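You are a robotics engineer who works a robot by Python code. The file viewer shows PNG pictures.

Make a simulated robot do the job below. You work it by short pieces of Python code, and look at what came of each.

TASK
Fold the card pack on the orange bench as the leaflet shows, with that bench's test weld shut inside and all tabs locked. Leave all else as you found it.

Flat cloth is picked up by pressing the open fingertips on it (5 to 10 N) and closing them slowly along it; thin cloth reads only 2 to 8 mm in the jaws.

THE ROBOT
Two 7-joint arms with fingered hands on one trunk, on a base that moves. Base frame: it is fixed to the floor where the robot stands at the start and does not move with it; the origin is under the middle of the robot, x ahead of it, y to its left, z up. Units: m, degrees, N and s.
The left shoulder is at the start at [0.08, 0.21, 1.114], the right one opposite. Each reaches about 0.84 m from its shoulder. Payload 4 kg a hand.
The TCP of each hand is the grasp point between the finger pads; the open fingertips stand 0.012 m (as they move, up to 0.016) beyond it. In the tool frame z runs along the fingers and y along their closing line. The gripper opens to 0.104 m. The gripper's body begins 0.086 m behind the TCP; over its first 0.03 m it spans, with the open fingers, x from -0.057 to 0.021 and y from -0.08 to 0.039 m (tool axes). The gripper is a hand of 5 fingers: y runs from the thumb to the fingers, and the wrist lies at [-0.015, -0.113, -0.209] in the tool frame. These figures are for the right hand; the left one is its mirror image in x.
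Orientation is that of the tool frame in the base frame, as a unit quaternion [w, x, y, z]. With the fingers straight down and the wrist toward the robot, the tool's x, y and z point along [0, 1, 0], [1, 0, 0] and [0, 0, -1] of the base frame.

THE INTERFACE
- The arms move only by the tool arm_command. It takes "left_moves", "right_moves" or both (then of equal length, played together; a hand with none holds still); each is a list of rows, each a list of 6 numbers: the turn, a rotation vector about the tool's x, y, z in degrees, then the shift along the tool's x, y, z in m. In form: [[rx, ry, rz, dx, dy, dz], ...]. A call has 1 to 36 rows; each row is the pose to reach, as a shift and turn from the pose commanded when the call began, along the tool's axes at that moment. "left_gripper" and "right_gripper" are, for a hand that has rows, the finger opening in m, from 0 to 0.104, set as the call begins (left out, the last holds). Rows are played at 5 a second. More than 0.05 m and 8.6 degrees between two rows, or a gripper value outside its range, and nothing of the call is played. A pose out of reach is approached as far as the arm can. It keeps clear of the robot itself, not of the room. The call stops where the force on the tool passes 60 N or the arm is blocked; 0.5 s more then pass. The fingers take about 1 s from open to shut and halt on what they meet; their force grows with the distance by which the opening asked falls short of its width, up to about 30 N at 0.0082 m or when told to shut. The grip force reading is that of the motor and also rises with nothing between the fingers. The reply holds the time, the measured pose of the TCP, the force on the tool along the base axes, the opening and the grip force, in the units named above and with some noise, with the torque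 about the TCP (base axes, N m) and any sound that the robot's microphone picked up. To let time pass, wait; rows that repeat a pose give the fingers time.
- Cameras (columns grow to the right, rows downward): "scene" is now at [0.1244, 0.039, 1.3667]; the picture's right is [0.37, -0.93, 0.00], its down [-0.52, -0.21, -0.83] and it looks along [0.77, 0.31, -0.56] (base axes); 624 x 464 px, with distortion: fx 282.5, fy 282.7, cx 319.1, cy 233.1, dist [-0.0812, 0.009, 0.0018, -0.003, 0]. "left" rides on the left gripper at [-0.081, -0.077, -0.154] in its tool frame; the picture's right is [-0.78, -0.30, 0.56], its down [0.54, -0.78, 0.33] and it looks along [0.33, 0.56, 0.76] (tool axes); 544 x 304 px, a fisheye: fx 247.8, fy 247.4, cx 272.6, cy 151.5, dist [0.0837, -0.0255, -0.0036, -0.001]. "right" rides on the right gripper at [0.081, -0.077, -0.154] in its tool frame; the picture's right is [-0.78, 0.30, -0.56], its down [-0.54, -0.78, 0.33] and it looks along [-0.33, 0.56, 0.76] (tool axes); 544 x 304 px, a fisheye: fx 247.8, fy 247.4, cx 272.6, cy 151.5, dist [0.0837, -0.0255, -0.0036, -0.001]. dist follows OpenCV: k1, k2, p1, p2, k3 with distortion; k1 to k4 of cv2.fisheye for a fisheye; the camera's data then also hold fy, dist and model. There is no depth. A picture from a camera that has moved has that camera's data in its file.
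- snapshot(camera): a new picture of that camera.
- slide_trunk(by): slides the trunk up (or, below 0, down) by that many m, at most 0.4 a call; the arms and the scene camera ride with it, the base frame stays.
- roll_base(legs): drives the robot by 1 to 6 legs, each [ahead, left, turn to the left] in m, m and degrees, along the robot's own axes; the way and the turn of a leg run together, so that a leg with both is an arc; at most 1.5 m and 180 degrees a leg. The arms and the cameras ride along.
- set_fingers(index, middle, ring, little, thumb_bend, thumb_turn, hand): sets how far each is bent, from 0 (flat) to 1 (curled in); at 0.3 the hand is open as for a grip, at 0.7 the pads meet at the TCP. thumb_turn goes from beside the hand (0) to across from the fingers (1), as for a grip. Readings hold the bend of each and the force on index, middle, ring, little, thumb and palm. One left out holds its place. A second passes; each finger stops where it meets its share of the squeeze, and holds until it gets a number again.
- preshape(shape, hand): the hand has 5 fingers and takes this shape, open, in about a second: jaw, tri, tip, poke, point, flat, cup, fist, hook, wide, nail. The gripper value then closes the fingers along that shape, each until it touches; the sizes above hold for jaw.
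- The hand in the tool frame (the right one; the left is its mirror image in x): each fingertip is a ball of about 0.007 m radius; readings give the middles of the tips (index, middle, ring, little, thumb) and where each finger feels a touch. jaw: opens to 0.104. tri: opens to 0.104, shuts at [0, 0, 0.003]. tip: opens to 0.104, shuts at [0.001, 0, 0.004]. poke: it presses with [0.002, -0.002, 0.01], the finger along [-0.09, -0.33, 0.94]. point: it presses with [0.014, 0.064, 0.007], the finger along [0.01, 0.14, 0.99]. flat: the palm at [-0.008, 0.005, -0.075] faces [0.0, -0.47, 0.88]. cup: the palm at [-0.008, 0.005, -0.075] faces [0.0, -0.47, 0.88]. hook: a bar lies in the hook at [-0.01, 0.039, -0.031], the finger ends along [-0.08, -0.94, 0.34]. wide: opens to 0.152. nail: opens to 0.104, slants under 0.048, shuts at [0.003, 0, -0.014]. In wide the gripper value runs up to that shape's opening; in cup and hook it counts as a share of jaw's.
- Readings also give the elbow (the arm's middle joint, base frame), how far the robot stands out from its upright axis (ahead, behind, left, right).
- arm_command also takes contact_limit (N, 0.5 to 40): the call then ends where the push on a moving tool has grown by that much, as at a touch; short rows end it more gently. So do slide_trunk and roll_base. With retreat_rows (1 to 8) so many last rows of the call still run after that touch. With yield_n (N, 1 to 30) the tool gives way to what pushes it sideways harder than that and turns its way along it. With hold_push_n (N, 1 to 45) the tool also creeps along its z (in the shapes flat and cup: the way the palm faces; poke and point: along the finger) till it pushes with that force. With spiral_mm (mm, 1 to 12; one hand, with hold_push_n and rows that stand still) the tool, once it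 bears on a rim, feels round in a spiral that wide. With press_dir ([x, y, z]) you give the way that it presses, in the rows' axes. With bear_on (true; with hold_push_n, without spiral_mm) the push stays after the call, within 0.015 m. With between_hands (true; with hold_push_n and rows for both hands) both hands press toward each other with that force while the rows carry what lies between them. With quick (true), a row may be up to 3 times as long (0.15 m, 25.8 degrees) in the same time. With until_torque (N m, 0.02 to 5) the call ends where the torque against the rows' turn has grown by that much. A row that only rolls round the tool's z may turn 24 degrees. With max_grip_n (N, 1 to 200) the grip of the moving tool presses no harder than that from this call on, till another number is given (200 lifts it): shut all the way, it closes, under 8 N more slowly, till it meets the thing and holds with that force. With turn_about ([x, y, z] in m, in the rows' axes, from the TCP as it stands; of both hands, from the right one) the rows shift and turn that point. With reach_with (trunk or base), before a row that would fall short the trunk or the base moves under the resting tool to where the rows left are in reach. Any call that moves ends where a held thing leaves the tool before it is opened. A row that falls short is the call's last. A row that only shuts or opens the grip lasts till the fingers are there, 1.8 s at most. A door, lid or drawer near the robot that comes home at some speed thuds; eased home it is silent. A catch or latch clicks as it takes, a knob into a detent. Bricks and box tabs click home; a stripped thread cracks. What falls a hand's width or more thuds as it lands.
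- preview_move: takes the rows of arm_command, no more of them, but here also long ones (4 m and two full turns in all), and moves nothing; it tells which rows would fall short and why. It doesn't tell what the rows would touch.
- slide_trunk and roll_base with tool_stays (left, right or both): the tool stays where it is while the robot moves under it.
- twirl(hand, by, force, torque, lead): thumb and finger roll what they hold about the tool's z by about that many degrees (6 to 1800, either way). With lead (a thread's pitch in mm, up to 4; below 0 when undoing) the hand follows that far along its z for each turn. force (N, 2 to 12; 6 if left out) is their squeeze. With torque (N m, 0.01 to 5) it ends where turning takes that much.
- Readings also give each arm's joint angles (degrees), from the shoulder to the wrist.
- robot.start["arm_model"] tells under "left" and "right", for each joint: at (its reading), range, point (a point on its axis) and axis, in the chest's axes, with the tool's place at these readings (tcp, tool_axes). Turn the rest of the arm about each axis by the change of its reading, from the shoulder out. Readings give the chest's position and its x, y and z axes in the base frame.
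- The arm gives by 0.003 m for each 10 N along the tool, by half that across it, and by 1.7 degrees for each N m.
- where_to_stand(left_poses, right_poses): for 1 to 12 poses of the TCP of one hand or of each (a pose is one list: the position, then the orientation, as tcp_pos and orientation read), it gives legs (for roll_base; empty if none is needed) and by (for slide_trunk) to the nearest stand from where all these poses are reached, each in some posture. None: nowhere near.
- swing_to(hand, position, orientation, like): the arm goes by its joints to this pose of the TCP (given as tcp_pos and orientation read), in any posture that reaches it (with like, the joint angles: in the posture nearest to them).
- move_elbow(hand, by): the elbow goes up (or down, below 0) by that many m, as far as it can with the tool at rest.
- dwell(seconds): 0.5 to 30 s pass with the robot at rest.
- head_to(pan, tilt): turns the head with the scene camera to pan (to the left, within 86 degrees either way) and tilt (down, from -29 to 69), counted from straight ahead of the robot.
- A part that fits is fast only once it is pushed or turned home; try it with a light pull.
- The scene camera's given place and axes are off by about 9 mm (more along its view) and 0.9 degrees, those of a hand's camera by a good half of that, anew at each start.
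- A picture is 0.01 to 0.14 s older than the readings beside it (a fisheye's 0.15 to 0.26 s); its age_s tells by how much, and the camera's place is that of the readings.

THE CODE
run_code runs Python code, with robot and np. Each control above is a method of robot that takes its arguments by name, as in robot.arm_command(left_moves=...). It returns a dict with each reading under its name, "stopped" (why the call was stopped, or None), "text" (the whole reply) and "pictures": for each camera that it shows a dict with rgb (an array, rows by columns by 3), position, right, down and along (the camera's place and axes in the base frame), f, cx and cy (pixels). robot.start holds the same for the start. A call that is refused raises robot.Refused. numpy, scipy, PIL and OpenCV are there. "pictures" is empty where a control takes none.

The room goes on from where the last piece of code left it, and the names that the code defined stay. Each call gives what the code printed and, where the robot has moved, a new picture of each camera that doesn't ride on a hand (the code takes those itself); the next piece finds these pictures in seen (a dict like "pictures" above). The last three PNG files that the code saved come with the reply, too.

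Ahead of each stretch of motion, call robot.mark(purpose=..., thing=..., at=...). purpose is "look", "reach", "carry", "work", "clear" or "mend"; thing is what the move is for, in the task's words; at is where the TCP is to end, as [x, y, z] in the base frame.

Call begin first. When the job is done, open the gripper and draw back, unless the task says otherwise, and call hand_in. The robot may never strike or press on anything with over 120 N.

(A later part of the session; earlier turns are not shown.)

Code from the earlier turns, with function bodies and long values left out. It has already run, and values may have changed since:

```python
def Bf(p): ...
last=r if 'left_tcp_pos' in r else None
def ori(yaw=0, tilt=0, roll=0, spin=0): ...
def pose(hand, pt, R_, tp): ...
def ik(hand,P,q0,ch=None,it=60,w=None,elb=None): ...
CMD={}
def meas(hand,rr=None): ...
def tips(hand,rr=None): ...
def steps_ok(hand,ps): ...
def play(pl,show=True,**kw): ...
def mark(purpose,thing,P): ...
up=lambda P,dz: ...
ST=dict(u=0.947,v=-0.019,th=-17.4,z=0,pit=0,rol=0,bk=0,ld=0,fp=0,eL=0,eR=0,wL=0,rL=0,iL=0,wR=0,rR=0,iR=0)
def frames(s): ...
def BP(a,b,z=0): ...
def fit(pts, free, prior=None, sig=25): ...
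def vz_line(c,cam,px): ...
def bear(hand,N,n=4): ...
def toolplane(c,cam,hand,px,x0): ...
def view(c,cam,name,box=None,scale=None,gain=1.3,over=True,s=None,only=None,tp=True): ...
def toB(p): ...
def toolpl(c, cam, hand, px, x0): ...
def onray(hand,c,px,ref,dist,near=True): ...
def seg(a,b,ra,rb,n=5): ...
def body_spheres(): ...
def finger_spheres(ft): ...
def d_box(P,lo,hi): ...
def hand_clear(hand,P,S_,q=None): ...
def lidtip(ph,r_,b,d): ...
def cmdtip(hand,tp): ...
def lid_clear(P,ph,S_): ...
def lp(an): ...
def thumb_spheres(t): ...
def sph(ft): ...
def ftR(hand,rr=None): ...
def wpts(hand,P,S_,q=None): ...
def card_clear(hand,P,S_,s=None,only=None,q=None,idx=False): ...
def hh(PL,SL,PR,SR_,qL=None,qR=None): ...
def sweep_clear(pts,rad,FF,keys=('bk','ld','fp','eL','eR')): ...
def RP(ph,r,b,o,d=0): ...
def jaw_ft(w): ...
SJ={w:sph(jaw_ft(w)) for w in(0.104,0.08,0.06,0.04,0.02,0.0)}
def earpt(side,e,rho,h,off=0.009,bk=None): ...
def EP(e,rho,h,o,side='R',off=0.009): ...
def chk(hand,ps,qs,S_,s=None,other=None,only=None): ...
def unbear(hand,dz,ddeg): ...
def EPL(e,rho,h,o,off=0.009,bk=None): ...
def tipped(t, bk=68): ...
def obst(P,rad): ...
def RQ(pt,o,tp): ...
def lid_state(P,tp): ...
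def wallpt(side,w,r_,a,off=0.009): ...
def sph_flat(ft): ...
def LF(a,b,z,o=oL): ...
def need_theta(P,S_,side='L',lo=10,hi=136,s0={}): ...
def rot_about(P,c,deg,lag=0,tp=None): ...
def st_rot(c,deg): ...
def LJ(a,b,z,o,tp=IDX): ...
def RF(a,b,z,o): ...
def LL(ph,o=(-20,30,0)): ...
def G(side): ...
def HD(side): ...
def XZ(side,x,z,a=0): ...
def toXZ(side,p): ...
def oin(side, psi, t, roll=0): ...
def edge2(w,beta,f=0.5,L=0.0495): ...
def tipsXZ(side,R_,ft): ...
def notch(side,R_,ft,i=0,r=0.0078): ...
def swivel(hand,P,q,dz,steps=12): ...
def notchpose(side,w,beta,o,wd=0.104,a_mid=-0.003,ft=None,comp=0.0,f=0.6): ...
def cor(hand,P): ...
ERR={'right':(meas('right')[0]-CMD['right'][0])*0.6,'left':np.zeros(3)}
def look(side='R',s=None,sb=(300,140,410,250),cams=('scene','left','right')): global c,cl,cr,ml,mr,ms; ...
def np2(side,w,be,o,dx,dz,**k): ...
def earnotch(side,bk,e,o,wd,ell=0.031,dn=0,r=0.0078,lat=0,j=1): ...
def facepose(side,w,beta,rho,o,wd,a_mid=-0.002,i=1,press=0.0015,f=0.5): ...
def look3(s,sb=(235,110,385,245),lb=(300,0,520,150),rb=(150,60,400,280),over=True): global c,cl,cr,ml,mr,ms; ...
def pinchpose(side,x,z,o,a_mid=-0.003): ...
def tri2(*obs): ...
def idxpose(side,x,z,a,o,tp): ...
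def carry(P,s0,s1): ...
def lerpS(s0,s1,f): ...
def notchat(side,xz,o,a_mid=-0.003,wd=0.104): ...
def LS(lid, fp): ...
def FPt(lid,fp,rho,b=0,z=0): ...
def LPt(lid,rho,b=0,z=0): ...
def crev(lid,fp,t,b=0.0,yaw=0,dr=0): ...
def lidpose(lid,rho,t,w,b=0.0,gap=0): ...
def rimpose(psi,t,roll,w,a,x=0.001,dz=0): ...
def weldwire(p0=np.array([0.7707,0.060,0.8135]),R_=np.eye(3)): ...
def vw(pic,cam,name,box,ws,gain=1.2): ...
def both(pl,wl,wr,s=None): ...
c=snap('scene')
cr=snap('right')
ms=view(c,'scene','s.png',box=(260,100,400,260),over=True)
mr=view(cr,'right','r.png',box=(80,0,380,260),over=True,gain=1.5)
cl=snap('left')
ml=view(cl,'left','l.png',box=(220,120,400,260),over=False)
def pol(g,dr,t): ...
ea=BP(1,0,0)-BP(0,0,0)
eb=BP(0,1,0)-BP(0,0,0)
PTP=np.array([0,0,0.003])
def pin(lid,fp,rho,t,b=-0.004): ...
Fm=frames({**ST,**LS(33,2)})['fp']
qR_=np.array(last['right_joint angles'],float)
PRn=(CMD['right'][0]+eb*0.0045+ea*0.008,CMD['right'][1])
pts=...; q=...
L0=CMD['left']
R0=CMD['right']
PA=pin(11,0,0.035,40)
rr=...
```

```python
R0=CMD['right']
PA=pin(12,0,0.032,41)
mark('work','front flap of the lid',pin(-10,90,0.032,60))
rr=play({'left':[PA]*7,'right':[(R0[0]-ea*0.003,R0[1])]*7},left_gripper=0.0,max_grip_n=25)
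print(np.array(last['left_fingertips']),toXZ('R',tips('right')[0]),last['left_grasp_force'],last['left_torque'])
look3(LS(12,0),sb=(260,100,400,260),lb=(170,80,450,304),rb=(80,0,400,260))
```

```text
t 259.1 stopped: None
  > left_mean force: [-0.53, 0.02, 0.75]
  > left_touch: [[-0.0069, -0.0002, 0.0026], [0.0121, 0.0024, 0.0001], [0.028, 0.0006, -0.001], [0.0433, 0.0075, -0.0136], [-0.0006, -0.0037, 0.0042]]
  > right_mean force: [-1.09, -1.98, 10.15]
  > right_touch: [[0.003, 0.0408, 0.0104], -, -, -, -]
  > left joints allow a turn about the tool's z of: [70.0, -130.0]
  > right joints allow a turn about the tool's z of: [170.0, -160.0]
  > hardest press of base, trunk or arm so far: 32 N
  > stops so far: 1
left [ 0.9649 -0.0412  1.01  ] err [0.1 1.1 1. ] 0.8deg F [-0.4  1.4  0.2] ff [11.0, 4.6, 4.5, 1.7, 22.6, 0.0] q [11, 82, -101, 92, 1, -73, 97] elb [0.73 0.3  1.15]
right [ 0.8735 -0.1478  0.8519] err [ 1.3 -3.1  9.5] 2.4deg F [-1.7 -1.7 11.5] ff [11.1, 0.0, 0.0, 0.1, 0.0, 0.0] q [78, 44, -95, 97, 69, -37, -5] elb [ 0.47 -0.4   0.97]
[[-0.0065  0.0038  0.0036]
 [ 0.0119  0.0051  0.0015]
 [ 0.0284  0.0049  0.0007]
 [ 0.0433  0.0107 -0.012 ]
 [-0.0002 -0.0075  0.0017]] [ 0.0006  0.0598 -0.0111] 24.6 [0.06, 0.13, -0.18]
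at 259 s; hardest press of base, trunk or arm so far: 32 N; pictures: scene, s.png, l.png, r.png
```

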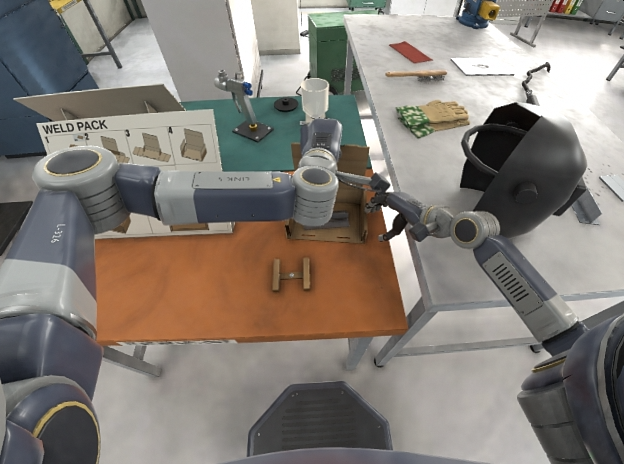

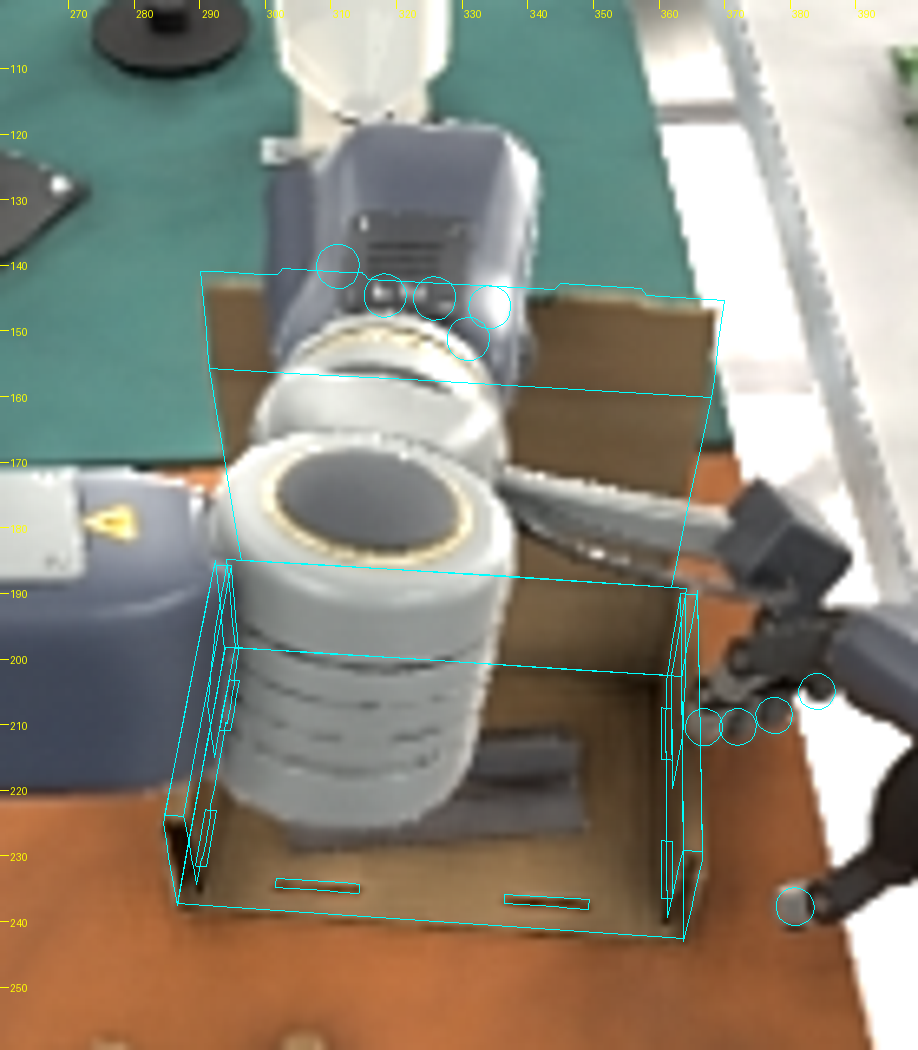

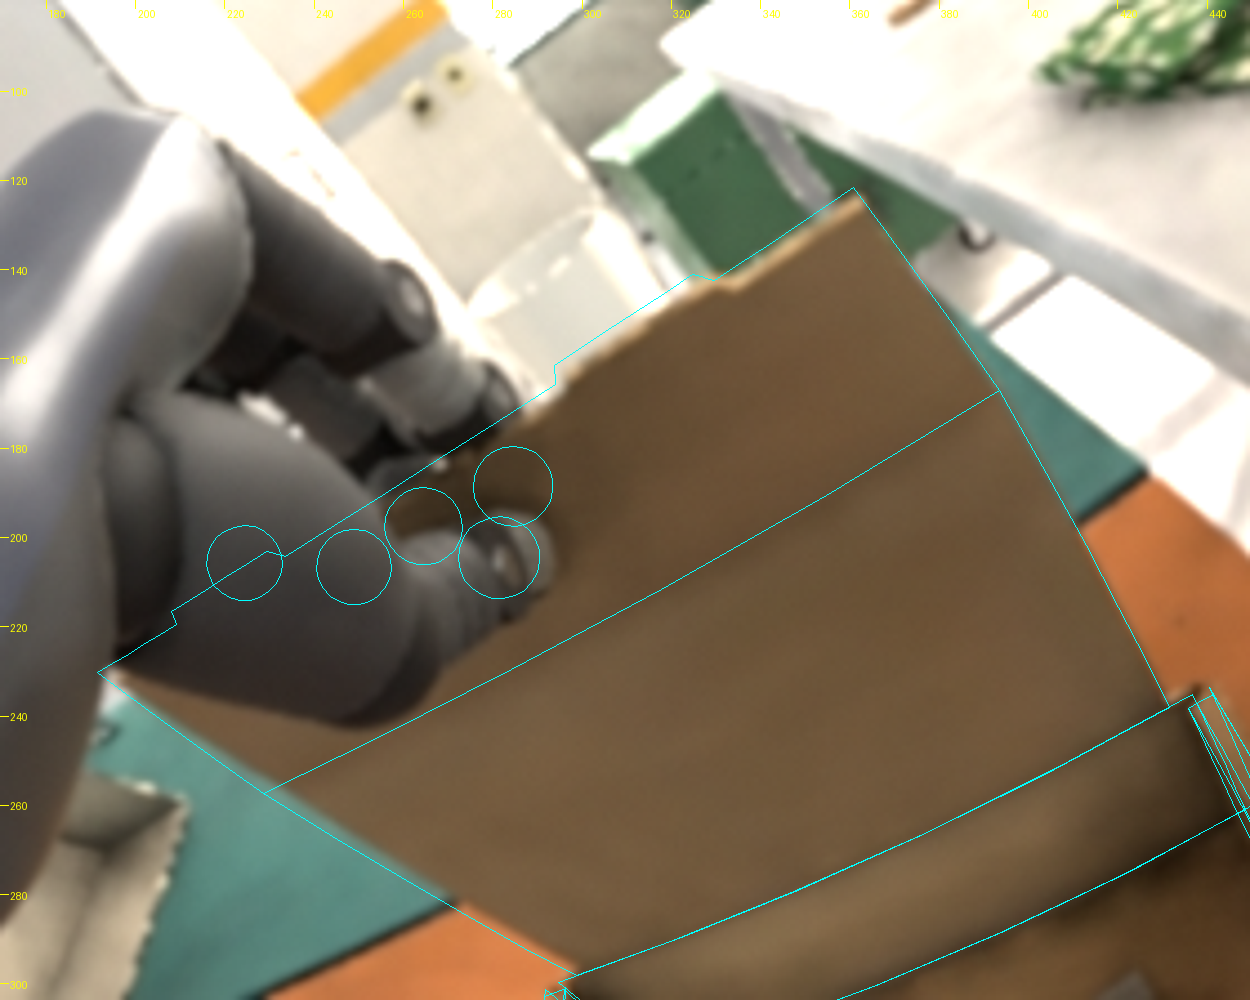

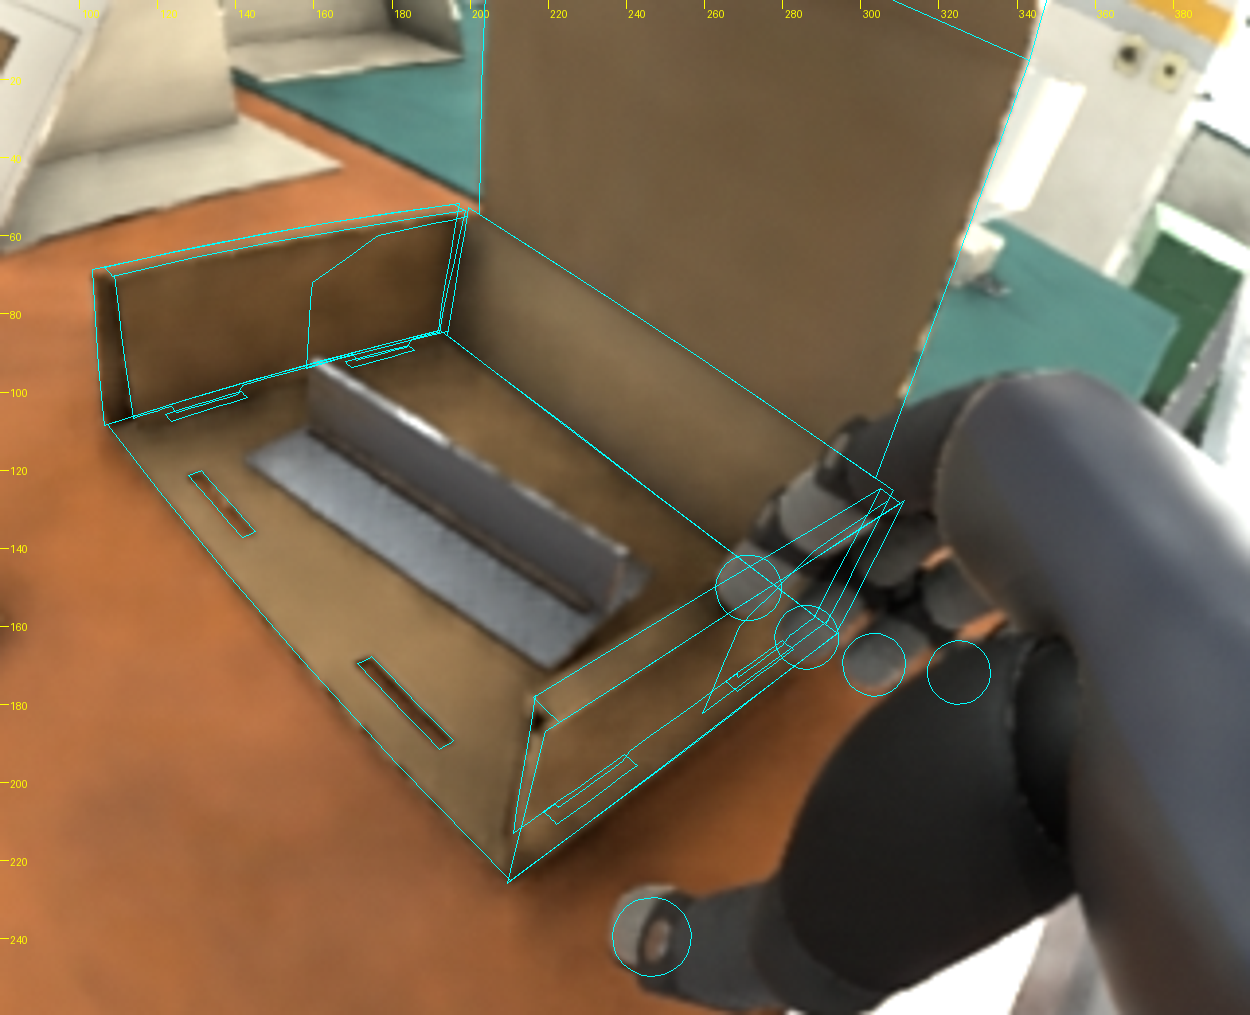

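```python
rho=0.032
ps=[pin(10,7,rho,45.5),pin(7,16,rho,51),pin(3.5,27,rho,55.5),pin(0,38,rho,58),pin(-2,46,rho,59)]
print(steps_ok('left',ps))
rr=play({'left':ps})
print(np.array(last['left_fingertips']),toXZ('R',tips('right')[0]),last['left_grasp_force'],Bf(last['left_torque']))
look3(LS(-2,46),sb=(260,100,400,260),lb=(170,80,480,304),rb=(80,0,400,260))
```

```text
True
t 260.6 stopped: None
  > left_touch: [[-0.0096, 0.0002, 0.0008], [0.0111, 0.0003, 0.001], [0.0267, 0.0018, -0.0014], [0.0412, 0.0082, -0.0121], [-0.0009, -0.0052, 0.0046]]
  > right_touch: [[0.0037, 0.0412, 0.0104], -, -, -, -]
  > left joints allow a turn about the tool's z of: [90.0, -170.0]
  > hardest press of base, trunk or arm so far: 32 N
  > stops so far: 1
left [ 0.9755 -0.0433  1.008 ] err [-2.3  0.8  4.9] 0.6deg F [-2.   1.7  4.2] ff [13.9, 4.8, 5.4, 4.0, 27.0, 0.1] q [9, 76, -111, 87, -25, -78, 113] elb [0.73 0.29 1.12]
right [ 0.8737 -0.1482  0.8519] err [ 1.5 -3.5  9.5] 2.2deg F [ 1.9 -1.   9.4] ff [9.5, 0.1, 0.0, 0.0, 0.0, 0.0] q [77, 44, -95, 97, 69, -37, -5] elb [ 0.47 -0.4   0.97]
[[-0.01    0.0029  0.0022]
 [ 0.0112  0.0056  0.0036]
 [ 0.0269  0.0064  0.0007]
 [ 0.0411  0.0121 -0.0118]
 [-0.0008 -0.0088  0.0019]] [ 0.0009  0.0598 -0.0109] 25.5 [ 0.1436  0.1606 -0.23  ]
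at 261 s; hardest press of base, trunk or arm so far: 32 N; pictures: scene, s.png, l.png, r.png
```

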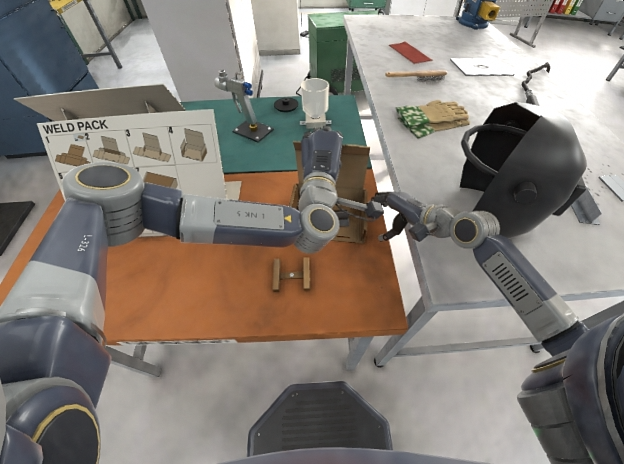

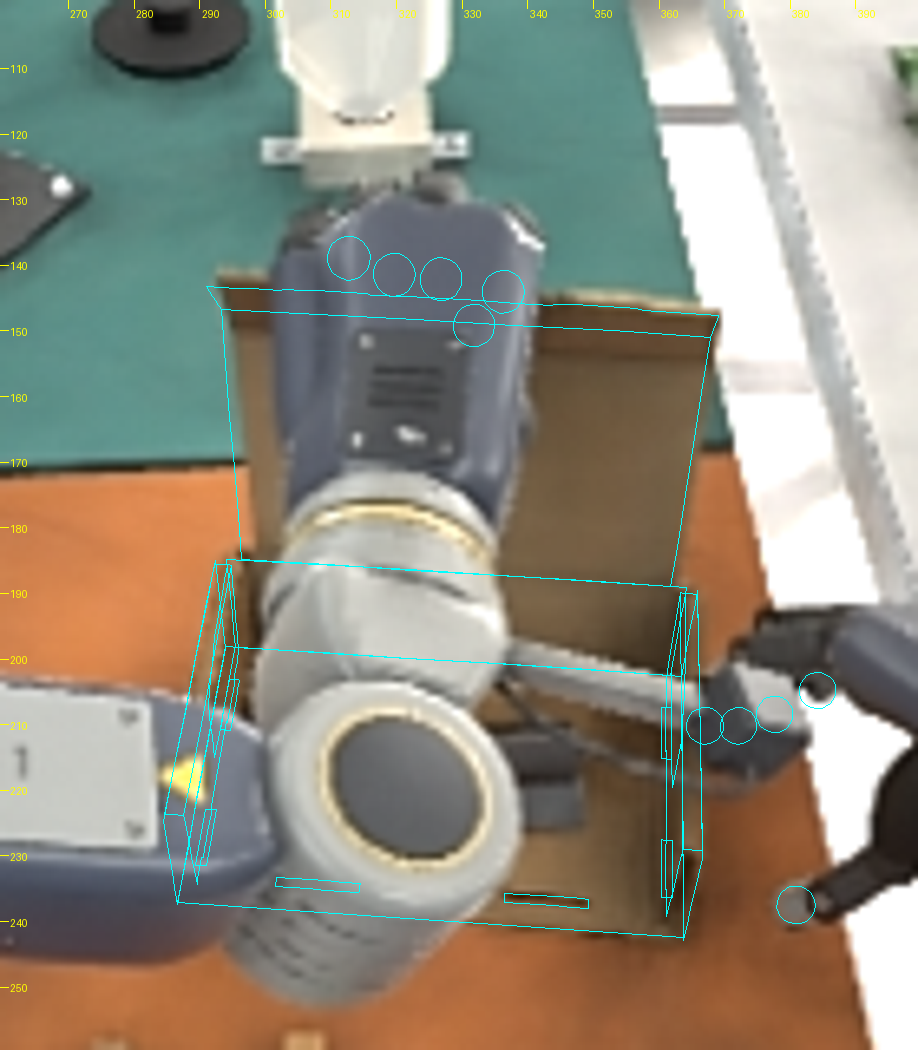

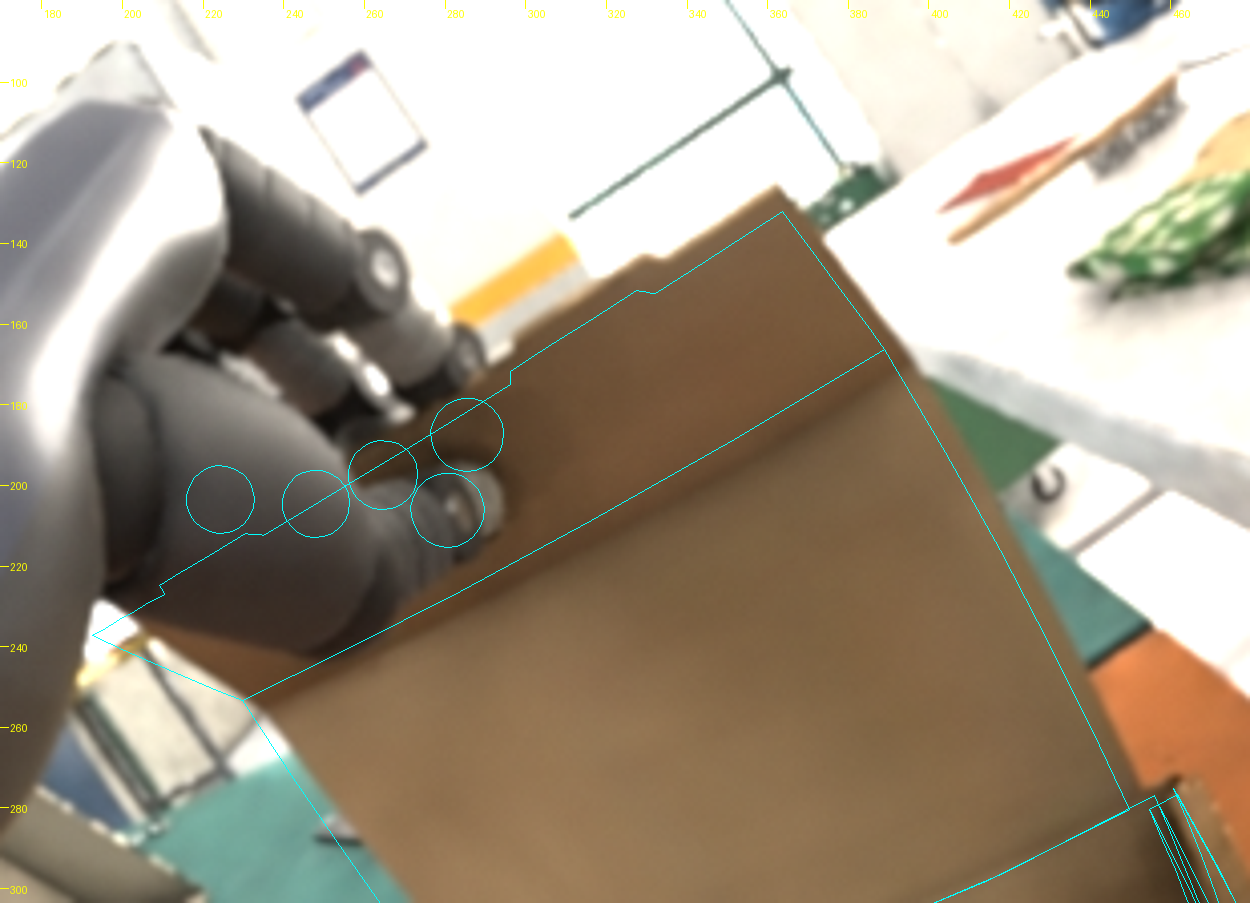

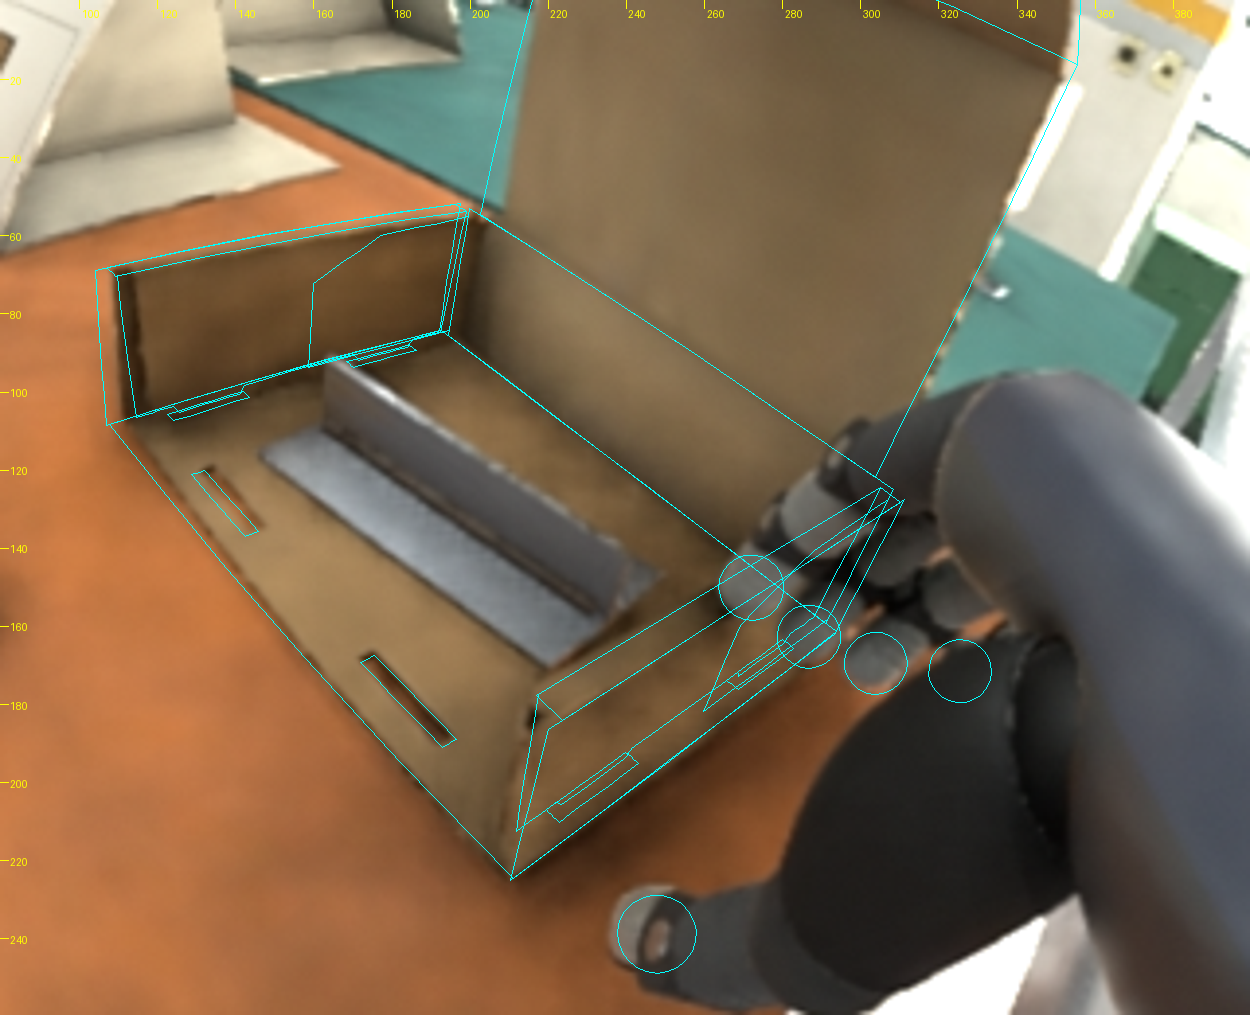

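```python
pts=[(cr,'right',mr(372,657),'base',-0.0545,-0.0285),(cr,'right',mr(452,741),'base',-0.0545,-0.0615),(cr,'right',mr(211,469),'base',-0.0545,0.0615),(cr,'right',mr(263,530),'base',-0.0545,0.0285),
 (c,'scene',ms(504,901),'base',-0.0545,-0.0285),(c,'scene',ms(588,909),'base',-0.0545,-0.0615),(cr,'right',mr(503,212),'ld',0,0.0877),(cl,'left',ml(1140,788),'ld',0,-0.0877),(c,'scene',ms(241,552),'ld',0,0.0877),
 (cl,'left',ml(915,365),'ld',0.122,-0.0877),(cl,'left',ml(268,708),'ld',0.122,0.0877),(cr,'right',mr(1062,77),'ld',0.122,-0.0877),(c,'scene',ms(708,361),'ld',0.122,-0.0877),
 (cl,'left',ml(778,187),'fp',0.049,-0.085),(c,'scene',ms(716,306),'fp',0.049,-0.085),(c,'scene',ms(217,270),'fp',0.049,0.085)]
ST.update(LS(2,30))
fit(pts,['u','v','th','bk','ld','fp'],sig=100)
look3({},sb=(260,100,400,260),lb=(170,80,480,304),rb=(80,0,400,260))
Fm=frames(ST)['fp']
for nm,P in(('meas',meas('left')),('cmd',CMD['left'])): print(nm,((P[0]+P[1]@PTP-Fm[0])@Fm[1]).round(4))
print(((tips('left')-Fm[0])@Fm[1]).round(4))
```

```text
{'u': 0.933, 'v': -0.035, 'th': -9.7, 'bk': 81.2, 'ld': 15.0, 'fp': 26.6} res [-0.6 -0.4 -1.1  0.  -0.5 -0.5 -0.8 -0.3 -0.2 -0.9 -0.2 -0.8  2.9  1.1 -1.1 -0.4  2.1 -2.  -1.5 -2.2 -5.6  0.2  2.8 -1.5  1.7 -0.3  0.8 -0.8  1.8  0.6 -0.5
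  0.1]
meas [ 0.0341 -0.001  -0.0023]
cmd [ 0.0287 -0.0013 -0.0016]
[[ 0.036  -0.0109 -0.0048]
 [ 0.0361  0.0103 -0.0074]
 [ 0.0393  0.026  -0.0065]
 [ 0.0532  0.04   -0.0058]
 [ 0.0312 -0.0019  0.0061]]
at 261 s; hardest press of base, trunk or arm so far: 32 N; pictures: s.png, l.png, r.png
```

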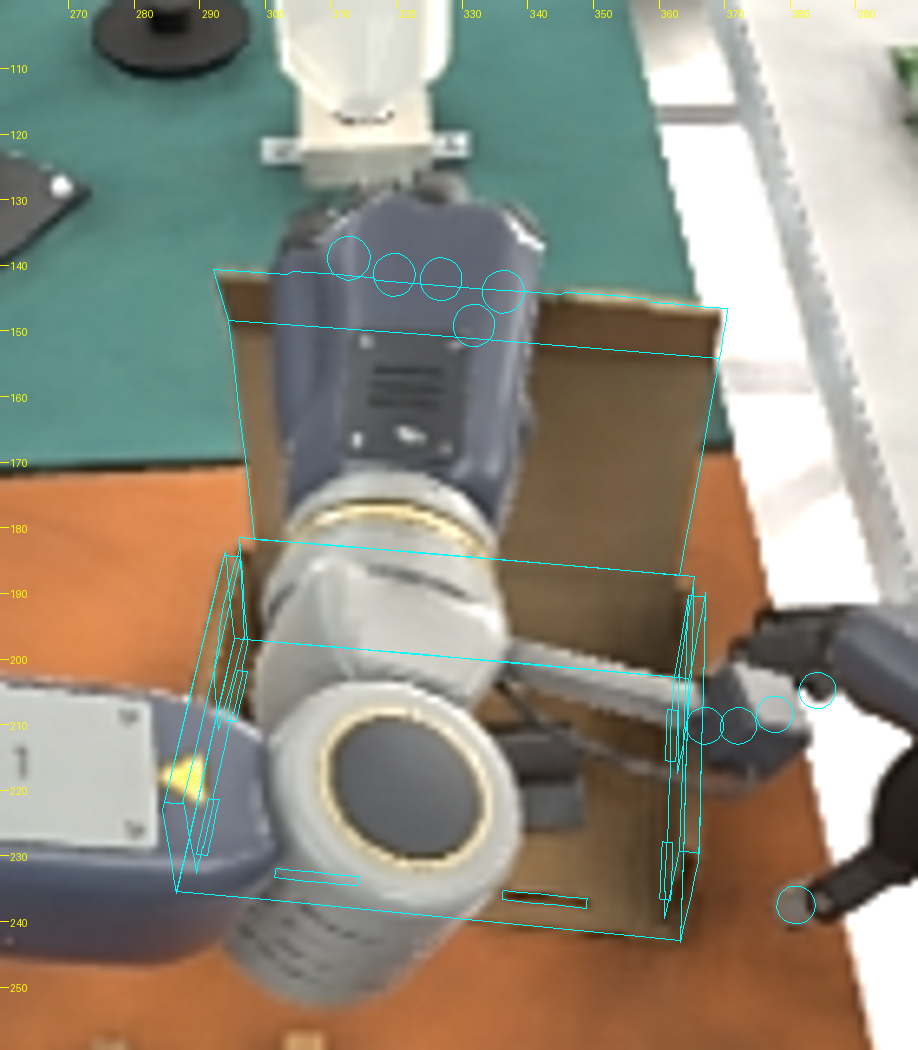

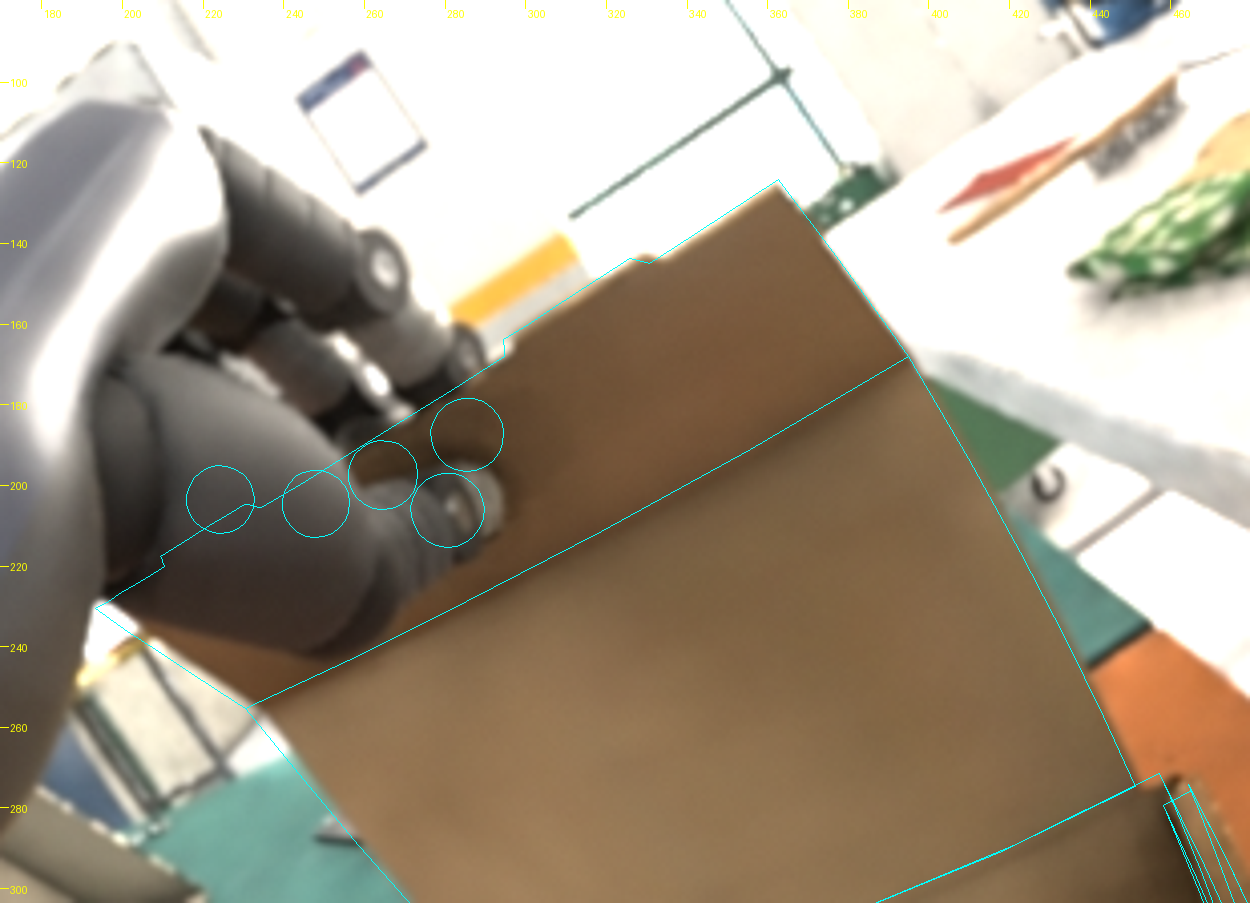

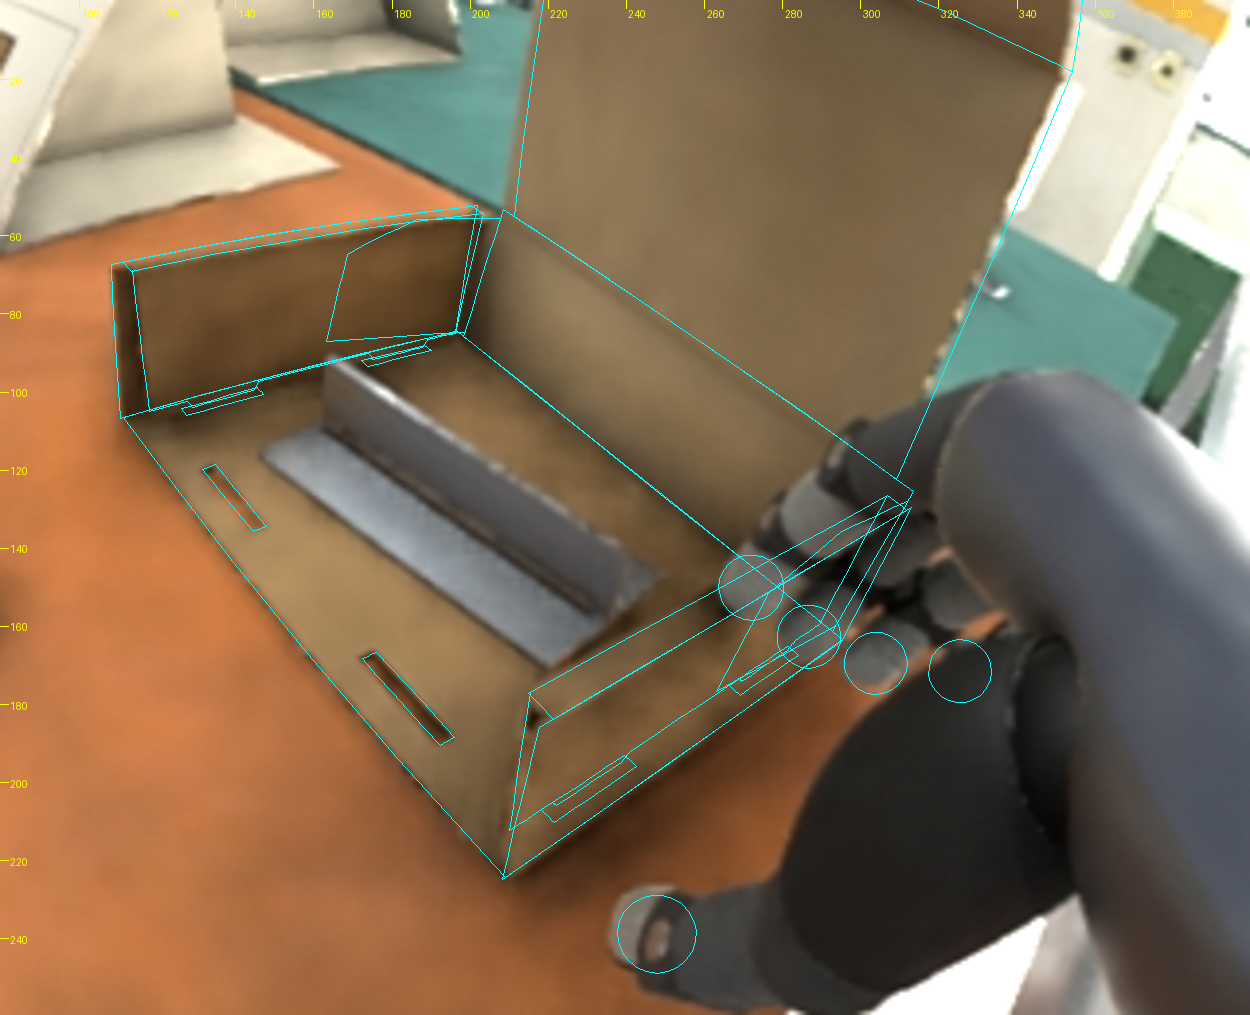

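```python
ST['bk']=83; ST.update(LS(5.5,27)); ST['th']=-9.5
ea=BP(1,0,0)-BP(0,0,0); eb=BP(0,1,0)-BP(0,0,0)
rho=0.0335
W_=[(3,37,61.5),(0.5,49,63.5),(-1.5,62,65),(-3,75,66.5),(-4,86,67.5),(-4,92,68)]
ps=[up(pin(l,f,rho,t,-0.001),-0.006) for l,f,t in W_]
print(steps_ok('left',ps),[toB(P[0]).round(4) for P in [CMD['left']]+ps])
both({'left':ps,'right':[CMD['right']]*len(ps)},0,0.06,[LS(l,f) for l,f,t in W_])
```

```text
True [array([ 0.0457, -0.0016,  0.2007]), array([ 0.0442, -0.001 ,  0.1967]), array([ 0.0454, -0.001 ,  0.193 ]), array([ 0.0458, -0.001 ,  0.1877]), array([ 0.0461, -0.001 ,  0.1814]), array([ 0.0467, -0.001 ,  0.1756]), array([ 0.0463, -0.001 ,  0.1721])]
0 ('fp', -0.0075) ('weld', 0.1488) | ('wR', -0.0037) ('bench', 0.0214) 0.0743 hh 0.0426 [9, 74, -113, 85, -30, -78, 117] [75, 45, -95, 95, 68, -38, -4]
1 ('fp', -0.007) ('weld', 0.1367) | ('wR', -0.0037) ('bench', 0.0214) 0.0743 hh 0.0429 [8, 73, -114, 83, -32, -79, 119] [75, 45, -95, 95, 68, -38, -4]
2 ('fp', -0.0062) ('weld', 0.1253) | ('wR', -0.0037) ('bench', 0.0214) 0.0743 hh 0.0442 [8, 72, -115, 81, -35, -80, 120] [75, 45, -95, 95, 68, -38, -4]
3 ('fp', -0.0068) ('weld', 0.1128) | ('wR', -0.0037) ('bench', 0.0214) 0.0743 hh 0.0468 [7, 71, -116, 80, -37, -81, 122] [75, 45, -95, 95, 68, -38, -4]
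4 ('fp', -0.0074) ('weld', 0.1028) | ('wR', -0.0037) ('bench', 0.0214) 0.0743 hh 0.05 [6, 70, -117, 78, -38, -81, 124] [75, 45, -95, 95, 68, -38, -4]
5 ('fp', -0.0078) ('weld', 0.0973) | ('wR', -0.0037) ('bench', 0.0214) 0.0743 hh 0.0519 [6, 70, -117, 77, -39, -81, 124] [75, 45, -95, 95, 68, -38, -4]
at 261 s; hardest press of base, trunk or arm so far: 32 N; pictures: none, as the robot has not moved
```

```python
rr=play({'left':ps+[ps[-1]]},max_grip_n=14)
print(np.array(last['left_fingertips']),toXZ('R',tips('right')[0]),last['left_grasp_force'],Bf(last['left_torque']))
look3(LS(-4,90),sb=(260,100,400,260),lb=(170,80,480,304),rb=(80,0,400,260))
```

```text
t 262.3 stopped: None
  > left_touch: [[-0.0053, 0.0014, 0.0041], [0.0118, 0.0017, 0.0042], [0.0266, 0.0001, -0.0001], -, [-0.0004, -0.003, 0.0001]]
  > right_touch: [[0.003, 0.039, 0.0108], -, -, -, -]
  > left joints allow a turn about the tool's z of: [110.0, -320.0]
  > hardest press of base, trunk or arm so far: 32 N
  > stops so far: 1
left [ 0.9785 -0.0454  0.9811] err [-0.1 -1.8  6.6] 0.4deg F [-1.5  1.7  7.5] ff [8.4, 6.1, 2.0, 0.1, 9.6, 0.0] q [6, 70, -117, 78, -39, -81, 124] elb [0.72 0.28 1.1 ]
right [ 0.8733 -0.1484  0.8521] err [ 1.1 -3.8  9.7] 2.3deg F [ 3.2 -1.6  9.8] ff [9.8, 0.0, 0.0, 0.1, 0.1, 0.1] q [77, 44, -95, 97, 68, -37, -4] elb [ 0.47 -0.4   0.97]
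[[-0.0065  0.0046  0.0031]
 [ 0.0105  0.0058  0.0025]
 [ 0.027   0.0047 -0.0013]
 [ 0.042   0.014  -0.0117]
 [ 0.0008 -0.0077  0.0018]] [ 0.0012  0.0596 -0.0111] 14.2 [ 0.0478 -0.1025  0.03  ]
at 262 s; hardest press of base, trunk or arm so far: 32 N; pictures: scene, s.png, l.png, r.png
```

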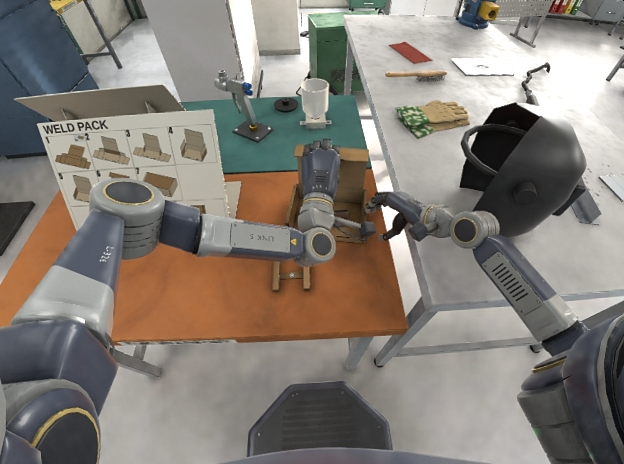

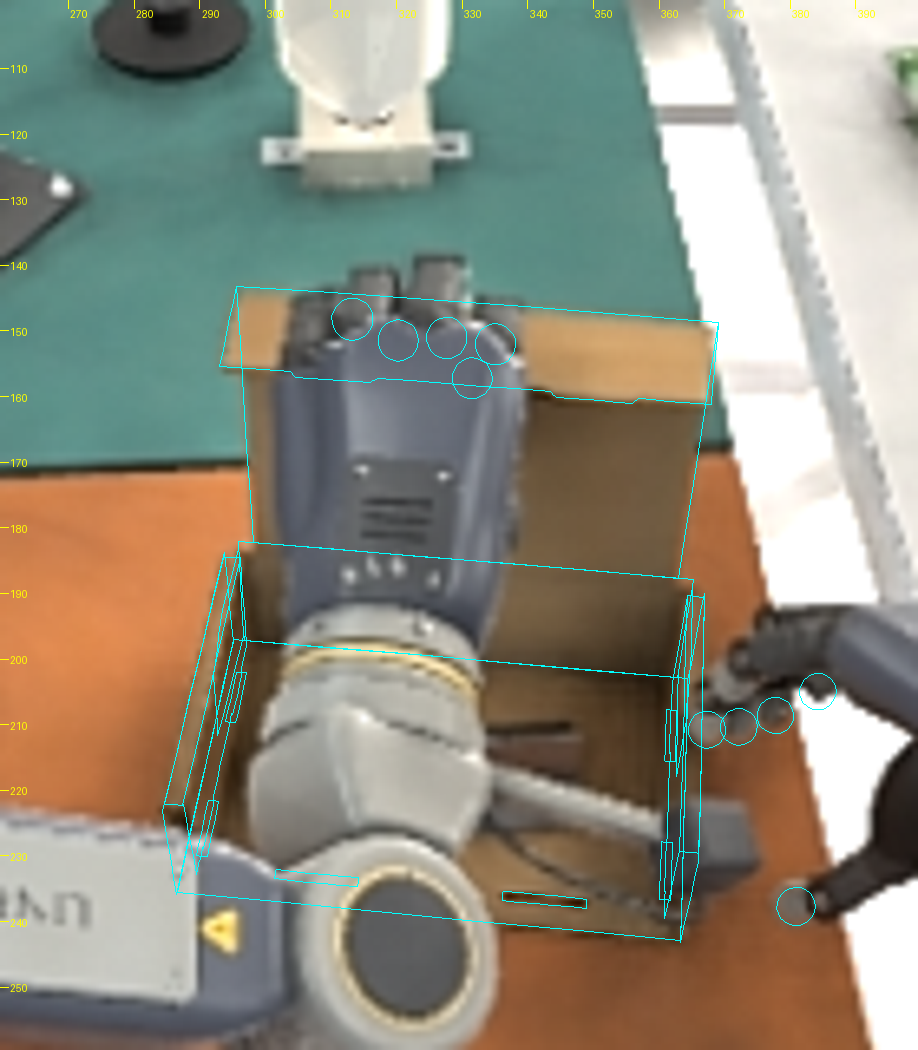

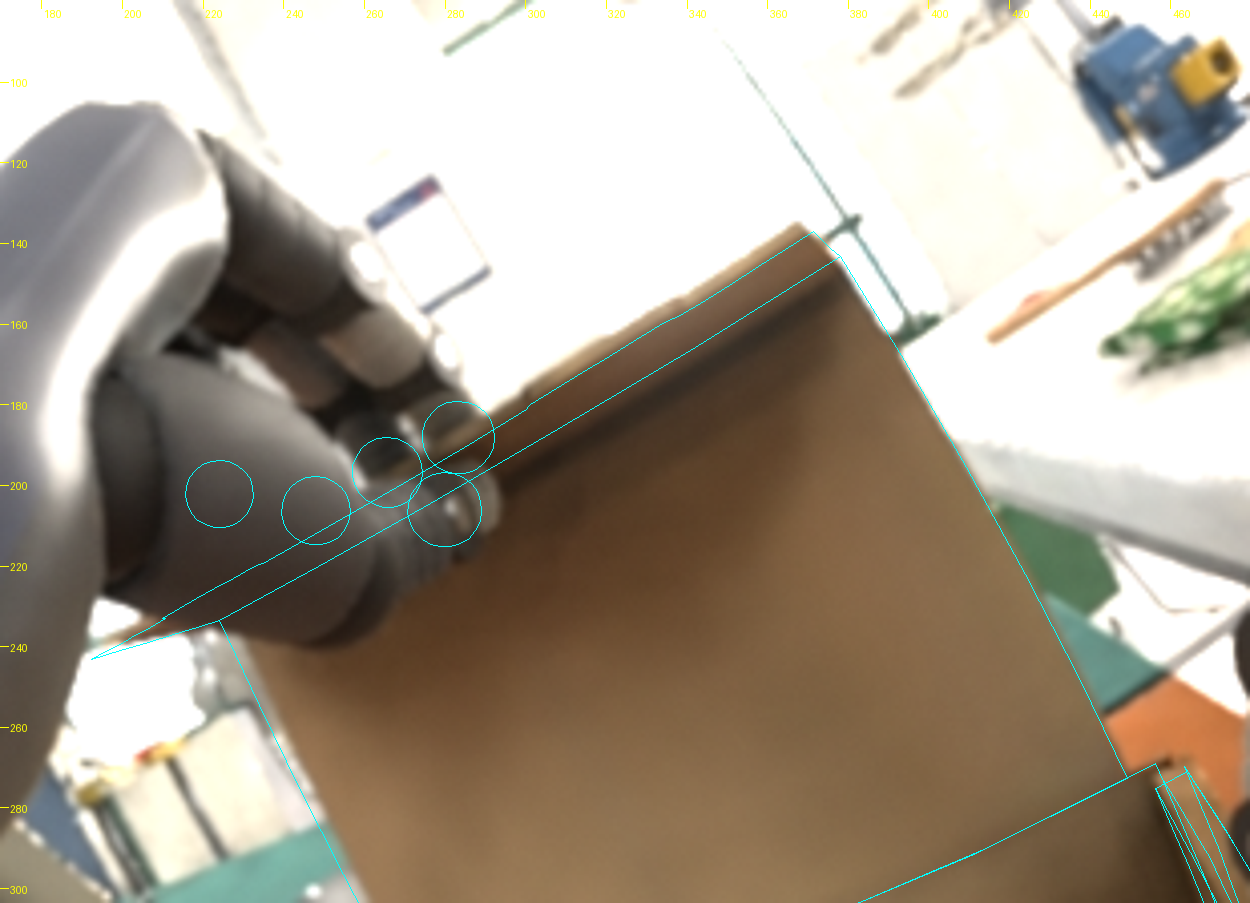

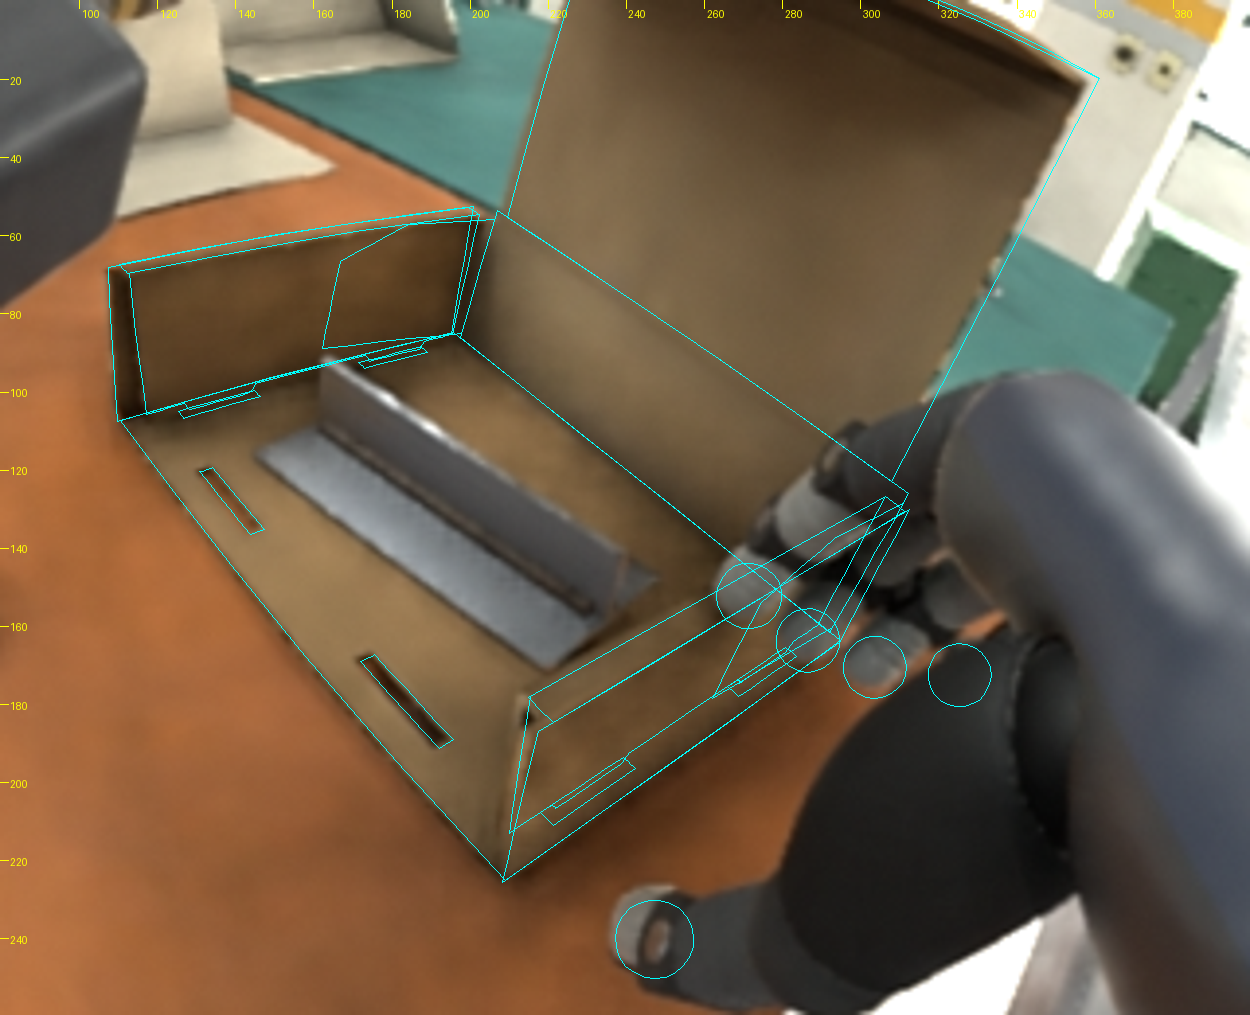

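```python
rr=play({'left':[CMD['left']]},left_gripper=0.02,max_grip_n=200)
print(np.array(last['left_fingertips']),Bf(last['left_torque']))
look3(LS(-2,75),sb=(260,100,400,260),lb=(170,80,480,304),rb=(80,0,400,260))
```

```text
t 264.7 stopped: None
  > left_mean force: [-0.29, 0.01, 1.54]
  > right_mean force: [3.08, -0.68, 10.61]
  > right_touch: [[0.0031, 0.0403, 0.0102], -, -, -, -]
  > left joints allow a turn about the tool's z of: [100.0, -320.0]
  > hardest press of base, trunk or arm so far: 32 N
  > stops so far: 1
left [ 0.9794 -0.0453  0.9835] err [ 0.8 -1.7  9. ] 1.0deg F [0.5 0.5 0.5] ff [0.0, 0.0, 0.0, 0.0, 0.0, 0.0] q [6, 71, -117, 78, -39, -82, 124] elb [0.72 0.28 1.1 ]
right [ 0.8736 -0.1485  0.8522] err [ 1.4 -3.9  9.8] 2.3deg F [ 2.3 -2.3 11.4] ff [10.5, 0.1, 0.1, 0.0, 0.0, 0.0] q [78, 44, -95, 97, 68, -37, -4] elb [ 0.47 -0.4   0.97]
[[-0.0065  0.0174  0.0041]
 [ 0.0111  0.0182  0.0038]
 [ 0.0272  0.0184  0.0006]
 [ 0.0425  0.0196 -0.0113]
 [-0.0005 -0.0175  0.003 ]] [-0.0162 -0.0154  0.03  ]
at 265 s; hardest press of base, trunk or arm so far: 32 N; pictures: scene, s.png, l.png, r.png
```

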